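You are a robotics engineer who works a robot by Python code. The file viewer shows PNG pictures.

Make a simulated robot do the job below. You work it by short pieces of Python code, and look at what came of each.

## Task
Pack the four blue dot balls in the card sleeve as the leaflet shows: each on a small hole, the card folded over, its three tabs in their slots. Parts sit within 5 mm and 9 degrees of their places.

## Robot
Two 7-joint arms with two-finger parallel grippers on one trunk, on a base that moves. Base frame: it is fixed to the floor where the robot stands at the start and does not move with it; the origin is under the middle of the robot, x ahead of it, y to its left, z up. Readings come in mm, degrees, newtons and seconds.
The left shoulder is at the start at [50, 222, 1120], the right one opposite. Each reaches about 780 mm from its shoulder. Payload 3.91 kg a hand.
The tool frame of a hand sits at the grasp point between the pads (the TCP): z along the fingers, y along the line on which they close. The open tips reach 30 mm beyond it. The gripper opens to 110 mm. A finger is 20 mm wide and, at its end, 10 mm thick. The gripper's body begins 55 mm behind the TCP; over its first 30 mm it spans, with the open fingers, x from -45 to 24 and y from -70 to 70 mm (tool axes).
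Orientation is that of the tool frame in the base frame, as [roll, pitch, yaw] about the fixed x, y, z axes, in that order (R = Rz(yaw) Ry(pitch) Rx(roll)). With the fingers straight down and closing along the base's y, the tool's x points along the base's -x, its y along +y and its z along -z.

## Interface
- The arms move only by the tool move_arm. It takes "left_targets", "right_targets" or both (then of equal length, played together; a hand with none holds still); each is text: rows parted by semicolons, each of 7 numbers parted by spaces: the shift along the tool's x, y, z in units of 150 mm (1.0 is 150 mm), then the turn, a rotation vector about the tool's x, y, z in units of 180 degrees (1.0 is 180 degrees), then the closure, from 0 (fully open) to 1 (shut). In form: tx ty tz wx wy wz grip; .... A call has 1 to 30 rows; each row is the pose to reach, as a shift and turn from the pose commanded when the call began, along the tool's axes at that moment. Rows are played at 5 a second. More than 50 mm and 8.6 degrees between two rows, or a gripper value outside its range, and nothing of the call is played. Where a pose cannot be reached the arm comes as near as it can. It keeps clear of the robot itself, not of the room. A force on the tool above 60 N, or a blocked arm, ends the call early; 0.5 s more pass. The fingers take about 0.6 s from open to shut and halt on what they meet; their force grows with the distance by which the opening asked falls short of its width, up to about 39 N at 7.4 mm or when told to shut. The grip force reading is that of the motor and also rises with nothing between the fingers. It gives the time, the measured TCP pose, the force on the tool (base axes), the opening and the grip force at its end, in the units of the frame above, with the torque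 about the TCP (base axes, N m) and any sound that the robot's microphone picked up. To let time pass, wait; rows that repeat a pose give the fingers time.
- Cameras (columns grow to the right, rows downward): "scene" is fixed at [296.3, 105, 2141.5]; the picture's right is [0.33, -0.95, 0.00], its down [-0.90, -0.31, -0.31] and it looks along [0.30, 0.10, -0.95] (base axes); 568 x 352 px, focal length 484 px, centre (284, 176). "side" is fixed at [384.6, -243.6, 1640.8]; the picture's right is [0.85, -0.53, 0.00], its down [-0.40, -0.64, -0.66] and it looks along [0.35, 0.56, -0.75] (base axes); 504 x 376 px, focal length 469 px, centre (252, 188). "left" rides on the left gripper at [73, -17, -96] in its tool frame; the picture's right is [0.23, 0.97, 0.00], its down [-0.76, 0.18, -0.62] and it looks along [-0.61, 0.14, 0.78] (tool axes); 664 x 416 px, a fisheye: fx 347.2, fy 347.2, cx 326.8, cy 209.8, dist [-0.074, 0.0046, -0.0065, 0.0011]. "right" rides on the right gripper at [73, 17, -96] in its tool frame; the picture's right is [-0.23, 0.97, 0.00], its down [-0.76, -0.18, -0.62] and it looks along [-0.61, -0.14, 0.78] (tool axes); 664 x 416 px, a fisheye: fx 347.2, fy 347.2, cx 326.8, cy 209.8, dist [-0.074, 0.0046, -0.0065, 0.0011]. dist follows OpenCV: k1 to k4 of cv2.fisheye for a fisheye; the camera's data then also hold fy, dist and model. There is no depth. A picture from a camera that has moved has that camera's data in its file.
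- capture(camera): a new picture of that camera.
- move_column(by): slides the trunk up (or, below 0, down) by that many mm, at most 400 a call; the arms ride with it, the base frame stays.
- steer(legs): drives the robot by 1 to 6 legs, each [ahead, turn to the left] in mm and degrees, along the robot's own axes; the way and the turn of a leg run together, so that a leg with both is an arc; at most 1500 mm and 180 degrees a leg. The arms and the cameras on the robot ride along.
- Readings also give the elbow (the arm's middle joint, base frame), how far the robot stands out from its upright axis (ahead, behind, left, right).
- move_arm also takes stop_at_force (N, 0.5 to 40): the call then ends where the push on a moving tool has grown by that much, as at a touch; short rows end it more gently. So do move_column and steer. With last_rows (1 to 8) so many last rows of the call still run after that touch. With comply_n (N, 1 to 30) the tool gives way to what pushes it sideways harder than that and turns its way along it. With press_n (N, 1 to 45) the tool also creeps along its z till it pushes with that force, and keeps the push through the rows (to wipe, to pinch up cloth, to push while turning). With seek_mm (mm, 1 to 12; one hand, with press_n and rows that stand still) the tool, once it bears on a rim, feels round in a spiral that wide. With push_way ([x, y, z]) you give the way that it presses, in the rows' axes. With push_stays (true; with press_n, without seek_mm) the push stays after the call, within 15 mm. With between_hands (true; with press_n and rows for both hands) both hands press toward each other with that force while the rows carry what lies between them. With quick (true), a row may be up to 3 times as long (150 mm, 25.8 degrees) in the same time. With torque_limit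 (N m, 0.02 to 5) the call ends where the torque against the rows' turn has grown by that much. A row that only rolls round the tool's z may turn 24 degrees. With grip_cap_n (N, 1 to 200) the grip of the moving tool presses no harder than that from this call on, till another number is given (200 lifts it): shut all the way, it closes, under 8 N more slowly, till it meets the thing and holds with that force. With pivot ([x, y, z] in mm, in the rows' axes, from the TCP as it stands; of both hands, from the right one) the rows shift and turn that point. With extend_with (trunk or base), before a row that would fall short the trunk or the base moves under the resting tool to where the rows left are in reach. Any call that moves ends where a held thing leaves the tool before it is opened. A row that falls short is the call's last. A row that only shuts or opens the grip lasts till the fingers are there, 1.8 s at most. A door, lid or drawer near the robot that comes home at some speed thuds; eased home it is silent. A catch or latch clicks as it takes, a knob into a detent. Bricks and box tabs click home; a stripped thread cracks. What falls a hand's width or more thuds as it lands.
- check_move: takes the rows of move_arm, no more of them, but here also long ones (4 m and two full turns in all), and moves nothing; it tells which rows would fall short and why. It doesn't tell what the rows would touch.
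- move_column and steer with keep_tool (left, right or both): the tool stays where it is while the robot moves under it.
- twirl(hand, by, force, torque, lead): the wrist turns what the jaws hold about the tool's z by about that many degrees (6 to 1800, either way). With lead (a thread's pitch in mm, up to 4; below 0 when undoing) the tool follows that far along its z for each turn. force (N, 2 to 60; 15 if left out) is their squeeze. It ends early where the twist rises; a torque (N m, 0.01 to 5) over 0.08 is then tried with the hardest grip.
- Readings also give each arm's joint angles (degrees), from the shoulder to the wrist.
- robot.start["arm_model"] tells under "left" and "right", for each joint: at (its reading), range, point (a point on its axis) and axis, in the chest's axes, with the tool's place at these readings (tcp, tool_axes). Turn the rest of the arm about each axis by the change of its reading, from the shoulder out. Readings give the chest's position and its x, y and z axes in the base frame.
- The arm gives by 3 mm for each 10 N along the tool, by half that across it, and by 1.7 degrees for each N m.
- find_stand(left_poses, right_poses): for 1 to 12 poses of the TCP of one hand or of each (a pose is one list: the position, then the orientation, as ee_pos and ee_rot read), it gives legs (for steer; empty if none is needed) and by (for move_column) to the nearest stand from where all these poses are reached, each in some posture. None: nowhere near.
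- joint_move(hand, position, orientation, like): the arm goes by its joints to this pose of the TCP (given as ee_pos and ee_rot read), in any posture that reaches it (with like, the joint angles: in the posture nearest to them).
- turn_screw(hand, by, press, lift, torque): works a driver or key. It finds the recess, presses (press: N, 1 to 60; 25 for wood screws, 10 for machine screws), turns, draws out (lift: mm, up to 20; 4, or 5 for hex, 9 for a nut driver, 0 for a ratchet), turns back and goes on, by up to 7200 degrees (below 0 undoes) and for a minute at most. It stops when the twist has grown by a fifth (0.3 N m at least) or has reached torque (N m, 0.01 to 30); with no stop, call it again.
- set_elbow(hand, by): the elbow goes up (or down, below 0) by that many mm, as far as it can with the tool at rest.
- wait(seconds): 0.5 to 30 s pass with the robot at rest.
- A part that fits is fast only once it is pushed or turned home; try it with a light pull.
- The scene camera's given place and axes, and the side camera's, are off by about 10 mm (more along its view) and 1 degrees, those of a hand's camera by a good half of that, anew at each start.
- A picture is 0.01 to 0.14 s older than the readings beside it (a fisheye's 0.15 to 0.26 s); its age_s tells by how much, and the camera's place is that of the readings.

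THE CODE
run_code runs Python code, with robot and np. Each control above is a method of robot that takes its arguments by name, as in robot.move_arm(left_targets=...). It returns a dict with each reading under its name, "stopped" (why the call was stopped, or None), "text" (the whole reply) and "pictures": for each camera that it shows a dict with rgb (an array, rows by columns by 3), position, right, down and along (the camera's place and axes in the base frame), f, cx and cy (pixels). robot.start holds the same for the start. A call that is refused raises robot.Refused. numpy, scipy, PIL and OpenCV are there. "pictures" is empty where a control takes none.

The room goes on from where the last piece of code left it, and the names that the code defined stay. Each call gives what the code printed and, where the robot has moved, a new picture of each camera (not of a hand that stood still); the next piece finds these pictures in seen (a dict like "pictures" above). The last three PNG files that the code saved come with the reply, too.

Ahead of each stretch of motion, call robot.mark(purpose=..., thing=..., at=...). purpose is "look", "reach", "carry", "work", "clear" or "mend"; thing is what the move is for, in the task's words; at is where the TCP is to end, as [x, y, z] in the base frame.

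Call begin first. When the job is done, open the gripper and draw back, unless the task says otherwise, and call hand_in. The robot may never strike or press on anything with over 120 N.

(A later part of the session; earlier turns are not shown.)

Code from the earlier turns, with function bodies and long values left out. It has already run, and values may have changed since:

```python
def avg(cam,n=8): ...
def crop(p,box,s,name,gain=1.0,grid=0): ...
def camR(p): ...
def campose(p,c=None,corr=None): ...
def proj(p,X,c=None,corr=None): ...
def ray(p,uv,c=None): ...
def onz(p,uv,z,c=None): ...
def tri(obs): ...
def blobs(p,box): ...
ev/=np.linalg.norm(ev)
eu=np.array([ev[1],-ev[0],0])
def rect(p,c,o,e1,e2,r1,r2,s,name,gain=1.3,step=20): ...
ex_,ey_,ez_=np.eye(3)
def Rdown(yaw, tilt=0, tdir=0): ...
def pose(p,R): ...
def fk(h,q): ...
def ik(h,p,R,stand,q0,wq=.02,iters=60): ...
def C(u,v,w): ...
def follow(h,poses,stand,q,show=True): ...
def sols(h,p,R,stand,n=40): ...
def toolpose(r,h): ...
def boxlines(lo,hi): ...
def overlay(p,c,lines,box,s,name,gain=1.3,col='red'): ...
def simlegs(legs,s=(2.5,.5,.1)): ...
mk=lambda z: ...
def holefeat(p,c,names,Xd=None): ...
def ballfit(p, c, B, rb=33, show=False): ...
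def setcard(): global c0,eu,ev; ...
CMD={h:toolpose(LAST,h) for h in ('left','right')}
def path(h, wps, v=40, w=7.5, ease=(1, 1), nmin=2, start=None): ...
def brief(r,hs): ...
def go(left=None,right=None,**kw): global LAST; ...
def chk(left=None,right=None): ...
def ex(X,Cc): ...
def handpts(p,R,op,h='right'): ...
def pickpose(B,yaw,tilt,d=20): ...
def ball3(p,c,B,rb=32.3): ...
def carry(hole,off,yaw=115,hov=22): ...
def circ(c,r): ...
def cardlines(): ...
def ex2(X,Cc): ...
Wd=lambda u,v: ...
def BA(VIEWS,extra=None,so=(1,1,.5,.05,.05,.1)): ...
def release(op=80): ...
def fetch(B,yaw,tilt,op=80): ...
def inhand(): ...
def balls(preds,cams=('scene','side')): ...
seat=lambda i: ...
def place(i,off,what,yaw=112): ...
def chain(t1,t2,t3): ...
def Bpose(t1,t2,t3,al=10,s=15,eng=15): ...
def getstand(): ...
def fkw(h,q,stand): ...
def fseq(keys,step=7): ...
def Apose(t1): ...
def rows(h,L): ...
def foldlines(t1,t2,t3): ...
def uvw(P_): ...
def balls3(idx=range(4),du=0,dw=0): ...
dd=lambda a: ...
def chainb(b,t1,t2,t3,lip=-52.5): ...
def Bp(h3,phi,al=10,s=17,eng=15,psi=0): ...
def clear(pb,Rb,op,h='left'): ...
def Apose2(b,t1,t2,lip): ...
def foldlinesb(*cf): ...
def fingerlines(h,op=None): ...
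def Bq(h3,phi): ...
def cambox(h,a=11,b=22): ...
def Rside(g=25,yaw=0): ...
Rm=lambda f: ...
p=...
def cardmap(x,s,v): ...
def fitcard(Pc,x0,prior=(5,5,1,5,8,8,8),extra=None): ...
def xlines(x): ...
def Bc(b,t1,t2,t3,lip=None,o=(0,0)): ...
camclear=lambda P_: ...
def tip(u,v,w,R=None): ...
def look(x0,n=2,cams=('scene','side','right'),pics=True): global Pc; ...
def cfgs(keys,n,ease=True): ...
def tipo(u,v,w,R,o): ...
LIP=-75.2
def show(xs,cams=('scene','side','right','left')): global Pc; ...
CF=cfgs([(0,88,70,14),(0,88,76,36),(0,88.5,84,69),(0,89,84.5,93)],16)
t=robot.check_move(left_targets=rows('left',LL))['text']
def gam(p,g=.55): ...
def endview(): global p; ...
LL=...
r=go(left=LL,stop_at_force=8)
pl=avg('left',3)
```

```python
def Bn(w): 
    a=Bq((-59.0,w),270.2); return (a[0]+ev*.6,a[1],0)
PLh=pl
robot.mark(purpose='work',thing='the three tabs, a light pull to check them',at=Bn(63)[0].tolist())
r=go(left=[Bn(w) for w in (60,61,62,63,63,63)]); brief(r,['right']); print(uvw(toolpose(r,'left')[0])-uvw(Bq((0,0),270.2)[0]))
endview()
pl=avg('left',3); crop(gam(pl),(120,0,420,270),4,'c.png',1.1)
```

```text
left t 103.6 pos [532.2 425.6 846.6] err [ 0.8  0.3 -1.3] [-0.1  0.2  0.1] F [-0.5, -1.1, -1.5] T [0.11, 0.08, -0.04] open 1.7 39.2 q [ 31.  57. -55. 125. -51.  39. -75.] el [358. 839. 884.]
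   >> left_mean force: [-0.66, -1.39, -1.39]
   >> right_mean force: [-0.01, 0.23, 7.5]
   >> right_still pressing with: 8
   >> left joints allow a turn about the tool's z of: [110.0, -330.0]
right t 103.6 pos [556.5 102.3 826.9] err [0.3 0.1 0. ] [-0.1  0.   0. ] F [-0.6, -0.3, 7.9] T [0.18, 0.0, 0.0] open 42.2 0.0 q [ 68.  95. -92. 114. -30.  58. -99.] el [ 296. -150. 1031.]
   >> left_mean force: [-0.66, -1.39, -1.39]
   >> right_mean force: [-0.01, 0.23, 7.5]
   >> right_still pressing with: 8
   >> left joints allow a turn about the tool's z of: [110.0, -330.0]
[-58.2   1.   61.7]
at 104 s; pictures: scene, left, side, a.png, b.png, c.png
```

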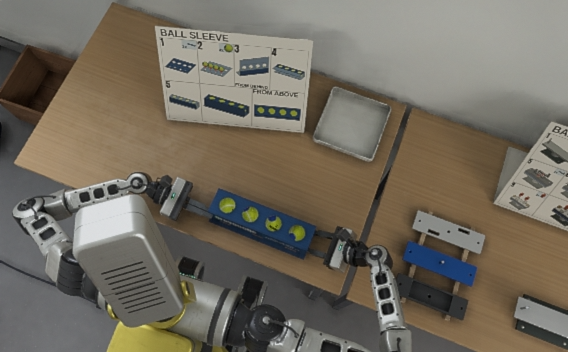

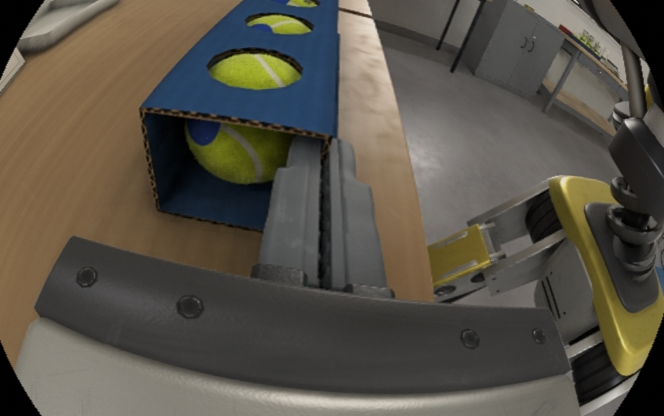

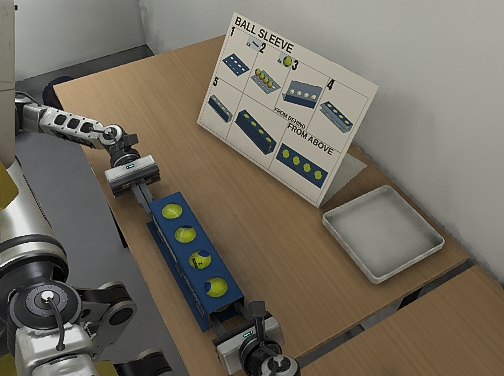

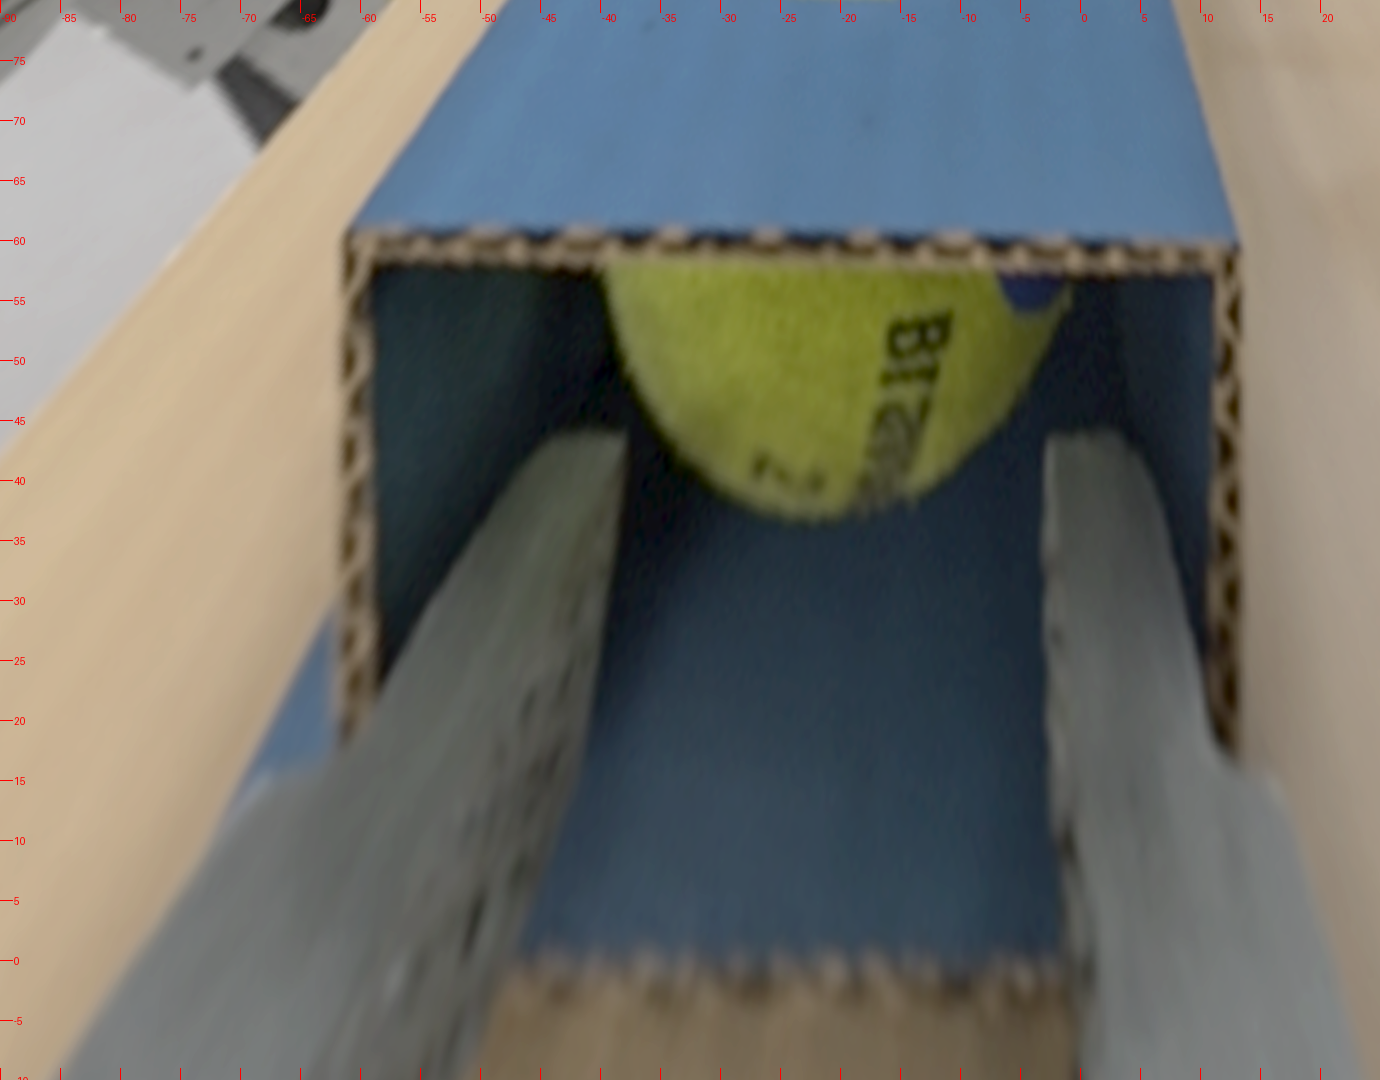

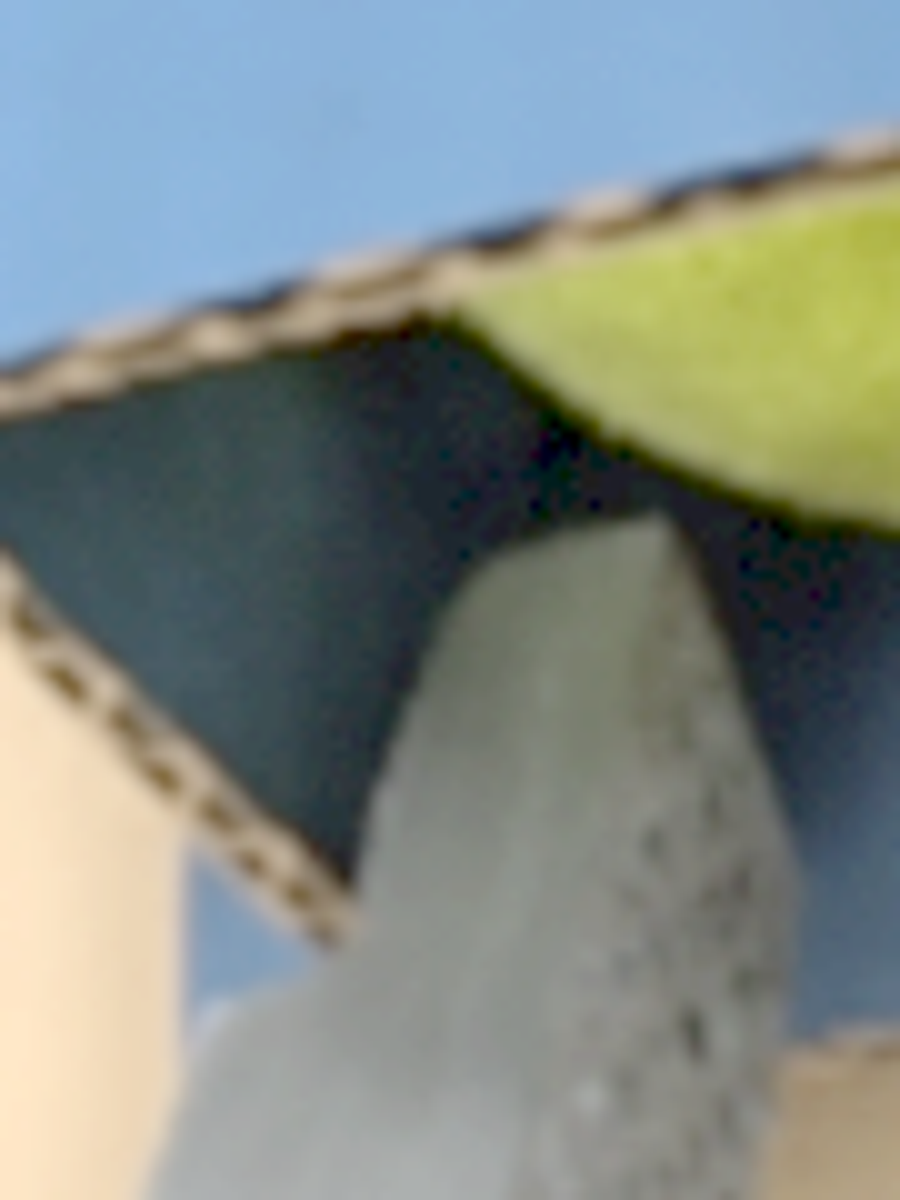

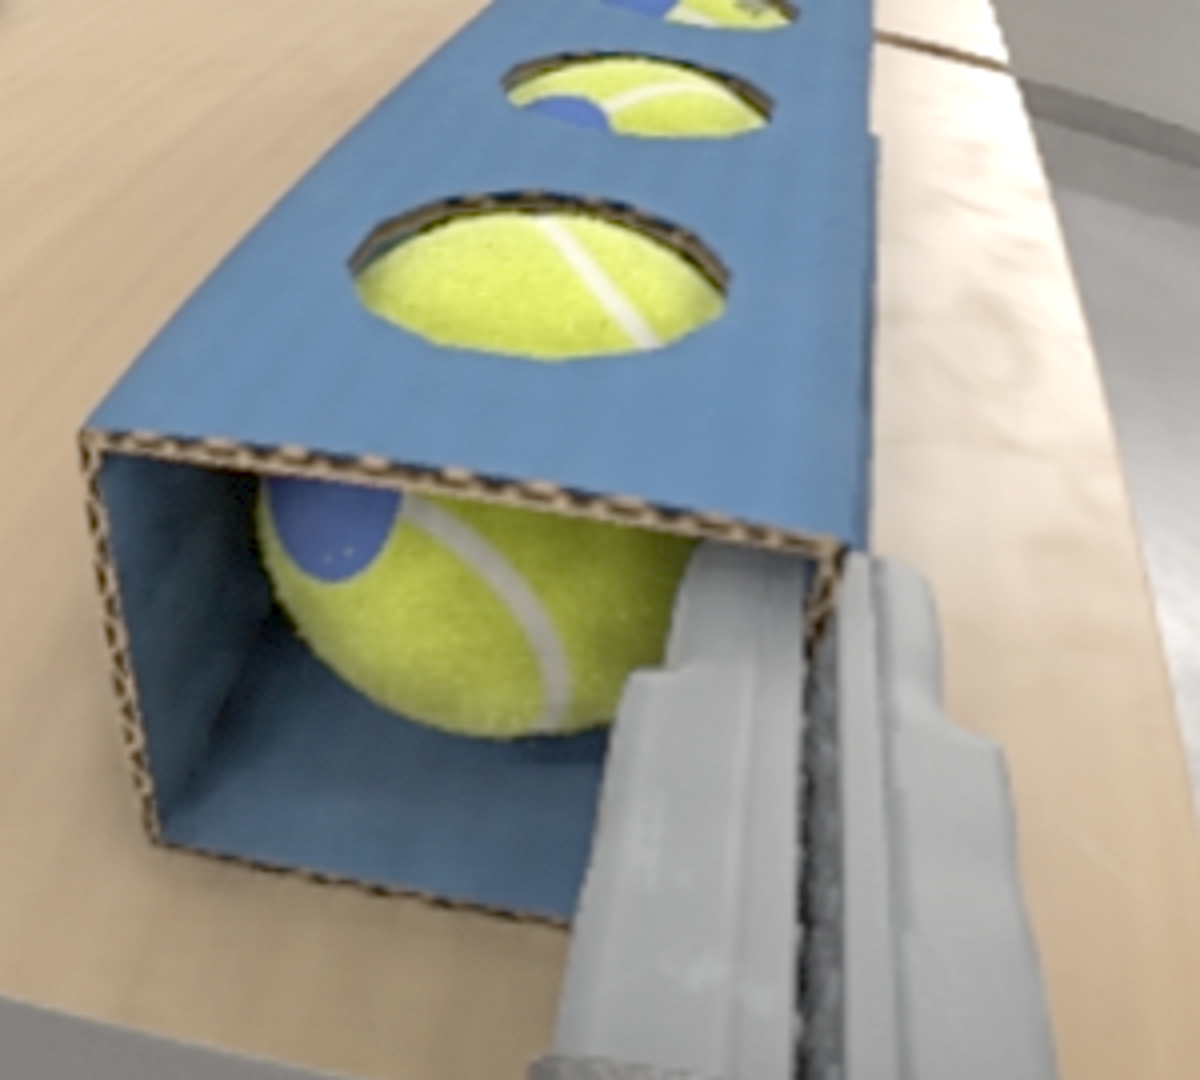

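```python
a=Bn(60.8); zl=a[1].apply([0,0,1]); endL=a[0]+ev*85+[0,0,75]
robot.mark(purpose='clear',thing='card sleeve',at=endL.tolist())
r=go(left=[Bn(61.8),a,(a[0],a[1],8),(a[0],a[1],8)])
p=avg('right',4); rect(gam(p),'right',C(0,-145.6,0),eu,ez_,(-90,25),(-10,80),12,'a.png',1.15,step=5)
a_,b_,arr=rect(p,'right',C(0,-145.6,0),eu,ez_,(-56,-50),(50,75),4,None); col=arr.astype(float).mean(1); wtop=b_[(col[:,0]-col[:,2]).argmax()]; print('lid edge height',wtop)
if 57<wtop<60.6 and not r['stopped'] and r['left_opening']>5:
    p0,R0=CMD['right']; zr=R0.apply([0,0,1])
    LL=path('left',[(a[0]-zl*28,a[1],8),(endL,a[1],60)],v=14)
    LR=path('right',[(p0+[0,0,4],R0,42),(p0+[0,0,5]-zr*32,R0,42),(p0-ev*80+[0,0,85],R0,60)],v=14)
    r=go(left=LL+LL[-1:],right=LR+LR[-1:])
    Pc={c:avg(c,3) for c in ('scene','side','right','left')}
    xs=fitcard({c:Pc[c] for c in ('scene','side')},[-75.7,0,-.15,0,89,90,90])
    crop(gam(Pc['side'],.7),(130,175,265,345),7,'b.png',1.2); crop(gam(Pc['scene'],.7),(195,175,330,270),10,'c.png',1.2)
```

```text
left t 104.5 pos [532.1 425.4 845.7] err [ 0.7  0.1 -0. ] [ 0.   0.1 -0. ] F [-0.7, 0.0, 0.8] T [-0.02, 0.01, -0.01] open 7.4 0.0 q [ 31.  57. -55. 124. -51.  39. -76.] el [360. 837. 884.]
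   >> left_mean force: [0.42, 0.0, 0.32]
   >> right_mean force: [0.02, -0.25, 7.15]
   >> right_still pressing with: 8
   >> left joints allow a turn about the tool's z of: [110.0, -330.0]
lid edge height 74.875
at 105 s; pictures: scene, left, side, a.png
```

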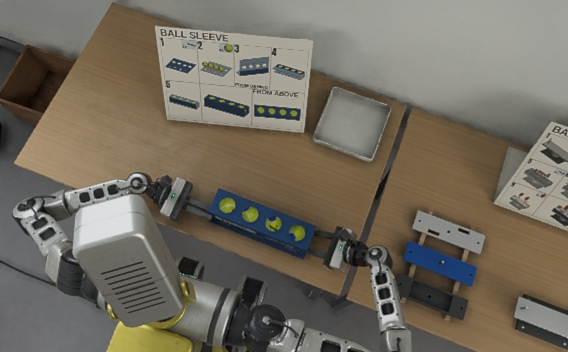

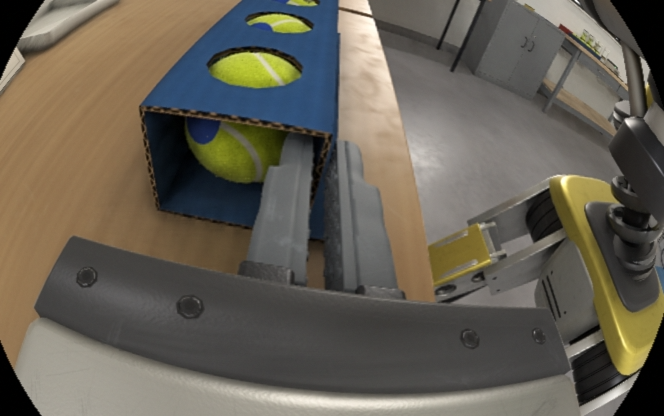

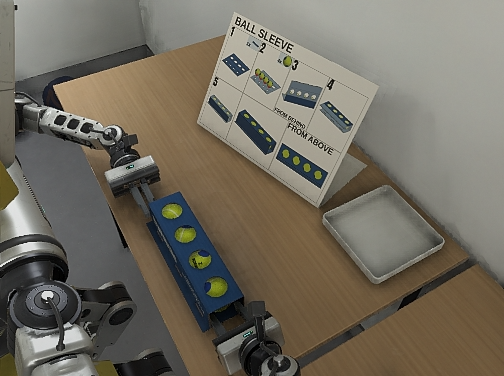

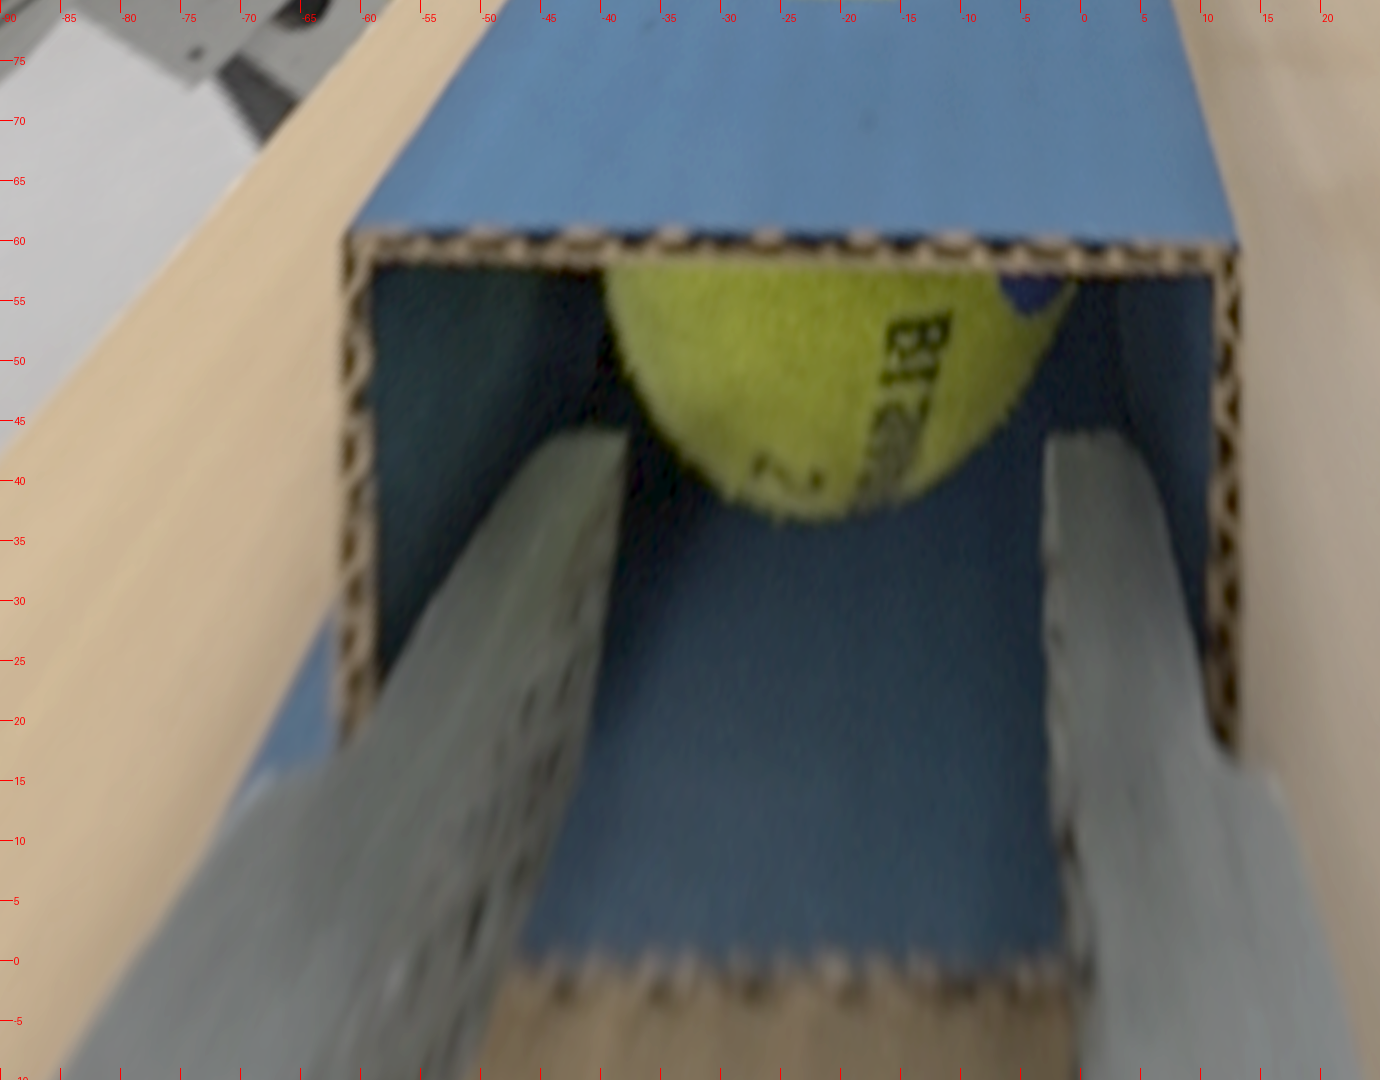

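```python
p0,R0=CMD['right']; zr=R0.apply([0,0,1])
LL=path('left',[(a[0]-zl*28,a[1],8),(endL,a[1],80)],v=14)
LR=path('right',[(p0+[0,0,6],R0,42),(p0+[0,0,7]-zr*32,R0,42),(p0-ev*80+[0,0,85],R0,80)],v=14)
chk(left=LL); chk(right=LR)
r=go(left=LL,right=LR)
r=robot.wait(seconds=1.0); LAST=r; brief(r,[])
Pc={c:avg(c,3) for c in ('scene','side','right','left')}
rect(gam(Pc['right']),'right',C(0,-146,0),eu,ez_,(-90,25),(-10,80),11,'a.png',1.15,step=5)
rect(gam(Pc['left']),'left',C(0,146,0),eu,ez_,(-90,25),(-10,80),11,'b.png',1.15,step=5)
crop(gam(Pc['side'],.7),(130,175,265,345),7,'c.png',1.2)
```

```text
every row is in reach
every row is in reach
left t 107.2 pos [534.  509.3 921.2] err [-0.6 -0.9  0.5] [ 0.3 -0.  -0. ] F [-0.5, -0.1, -0.3] T [0.0, -0.02, 0.02] open 79.4 0.1 q [ 29.  74. -38. 126. -31.  51. -80.] el [318. 880. 954.]
right t 107.2 pos [551.1  22.5 908.8] err [-2.   0.2 -3.1] [-0.6  0.1 -0. ] F [-0.2, 0.3, 0.1] T [-0.02, 0.05, -0.02] open 80.6 0.1 q [ 72. 103. -81. 105. -27.  79. -94.] el [ 259. -149. 1049.]
   >> left joints allow a turn about the tool's z of: [120.0, -260.0]
   >> right joints allow a turn about the tool's z of: [320.0, -80.0]
   >> left_mean force: [0.24, 0.12, -0.13]
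   >> right_mean force: [-0.04, 0.13, -0.19]
at 108 s; pictures: scene, right, left, side, a.png, b.png, c.png
```

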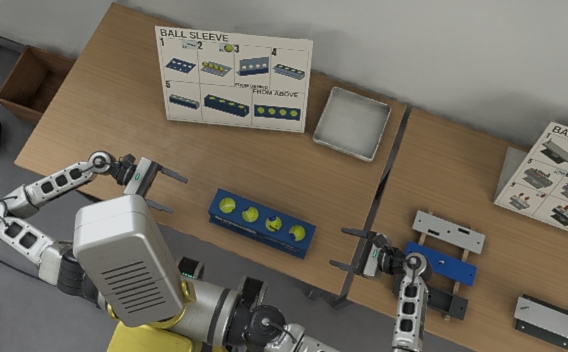

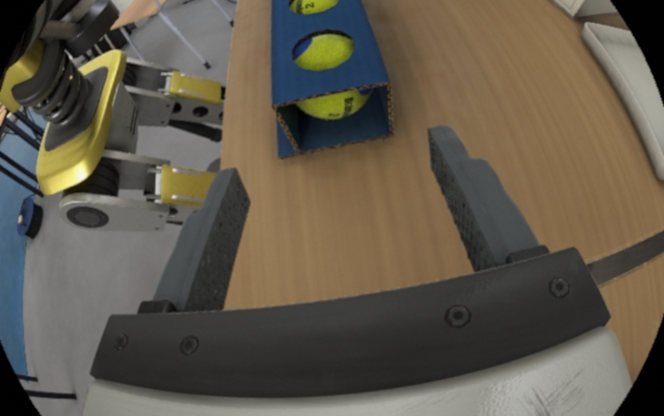

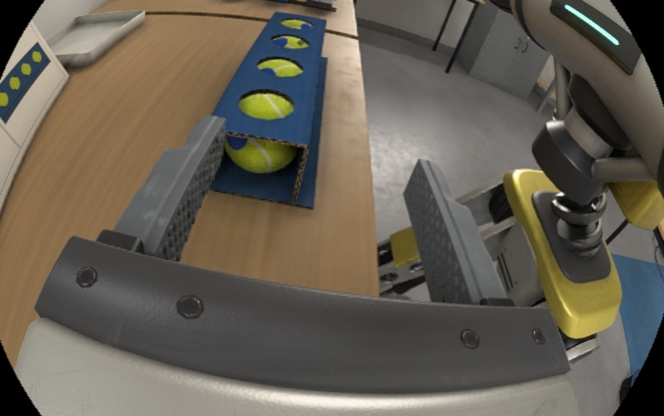

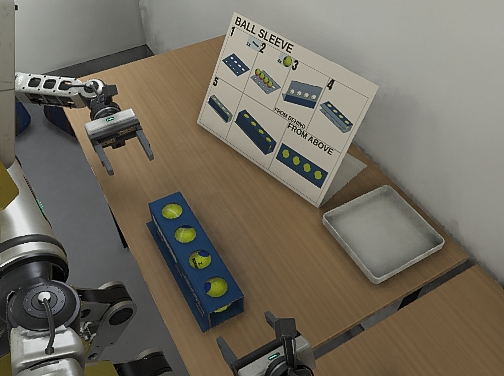

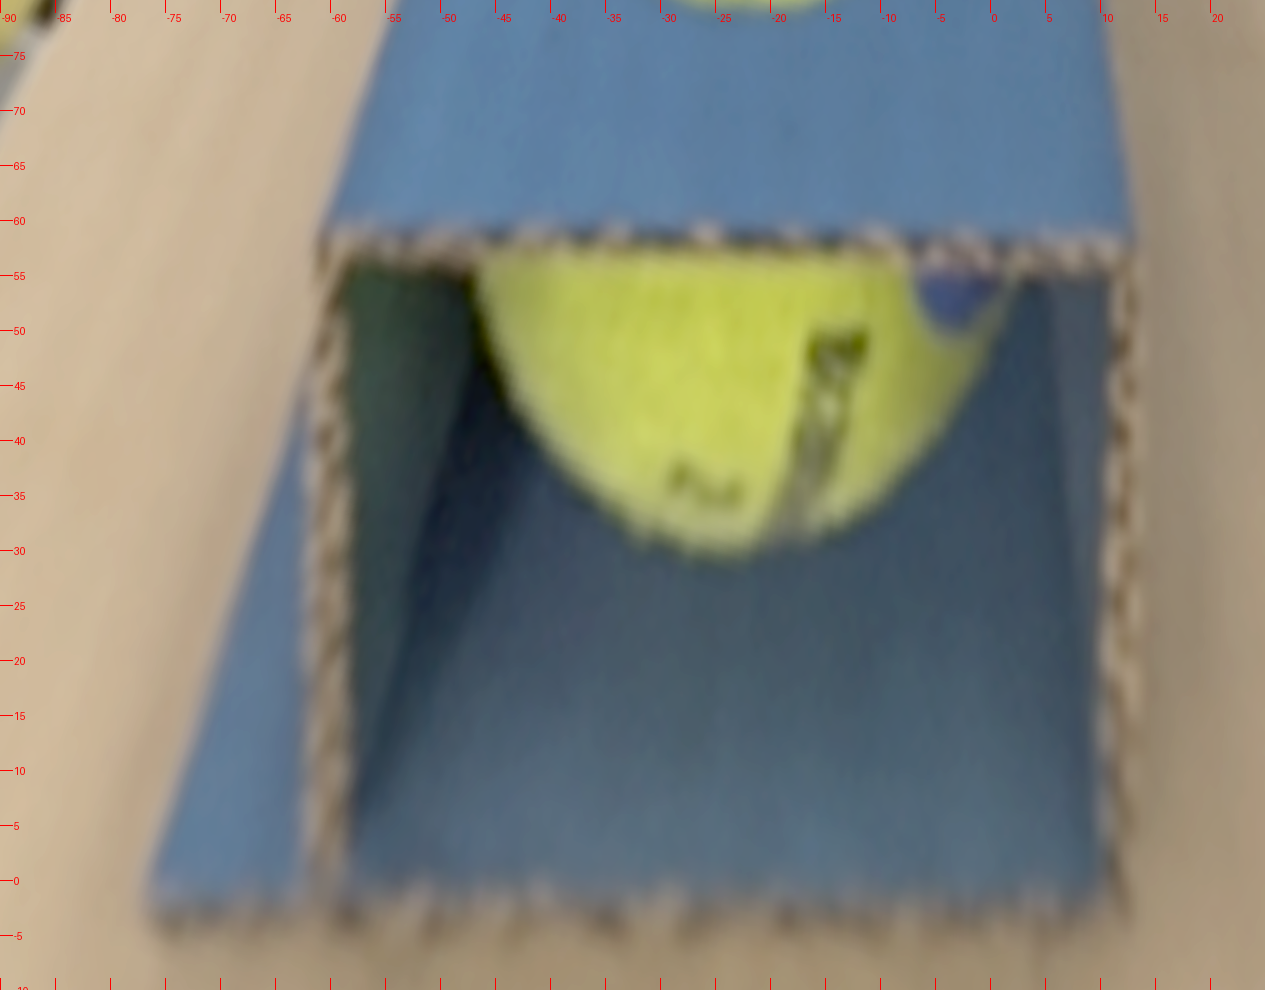

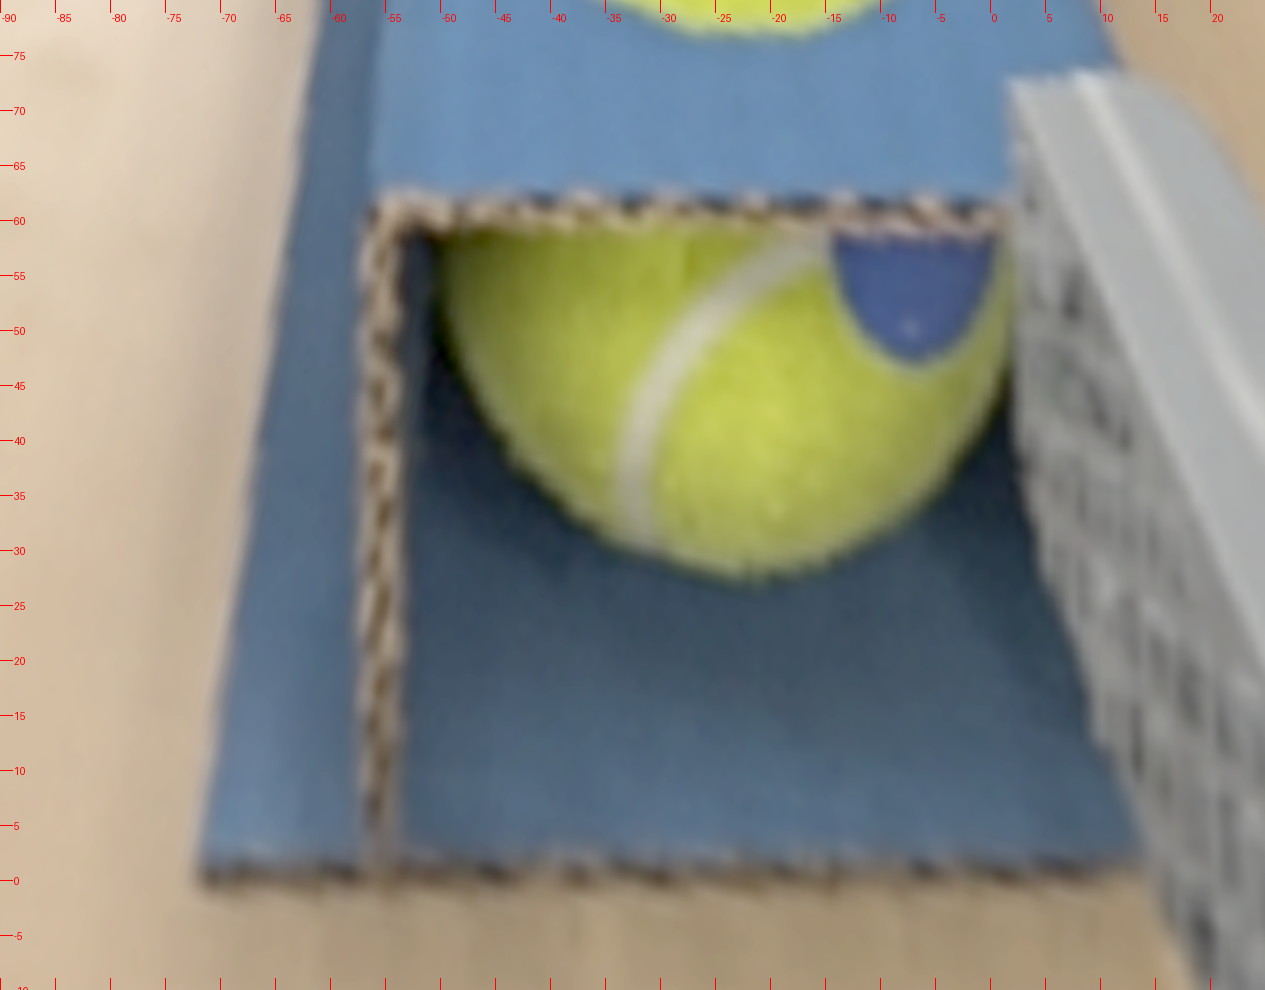

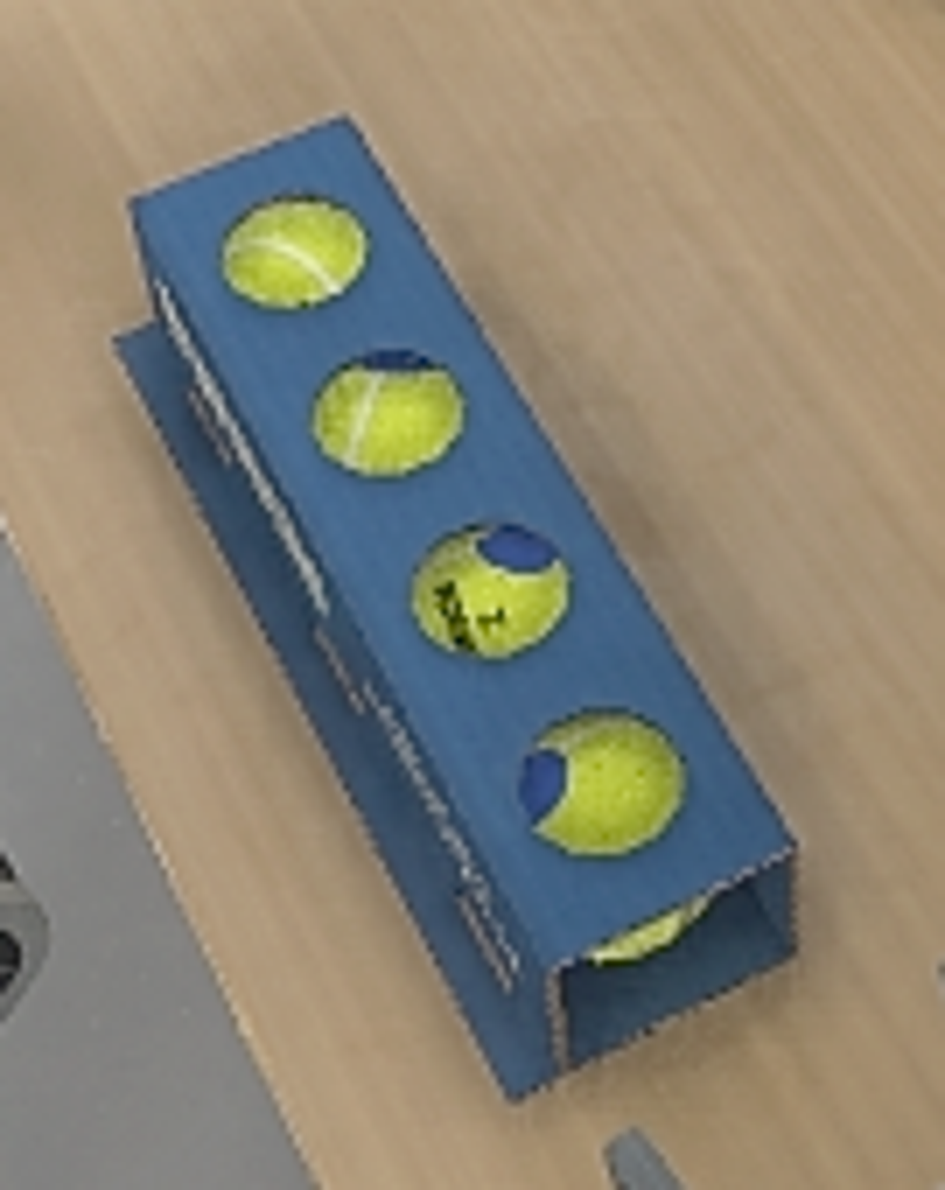

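Request:
hand_in()

```text
Handed in.
```

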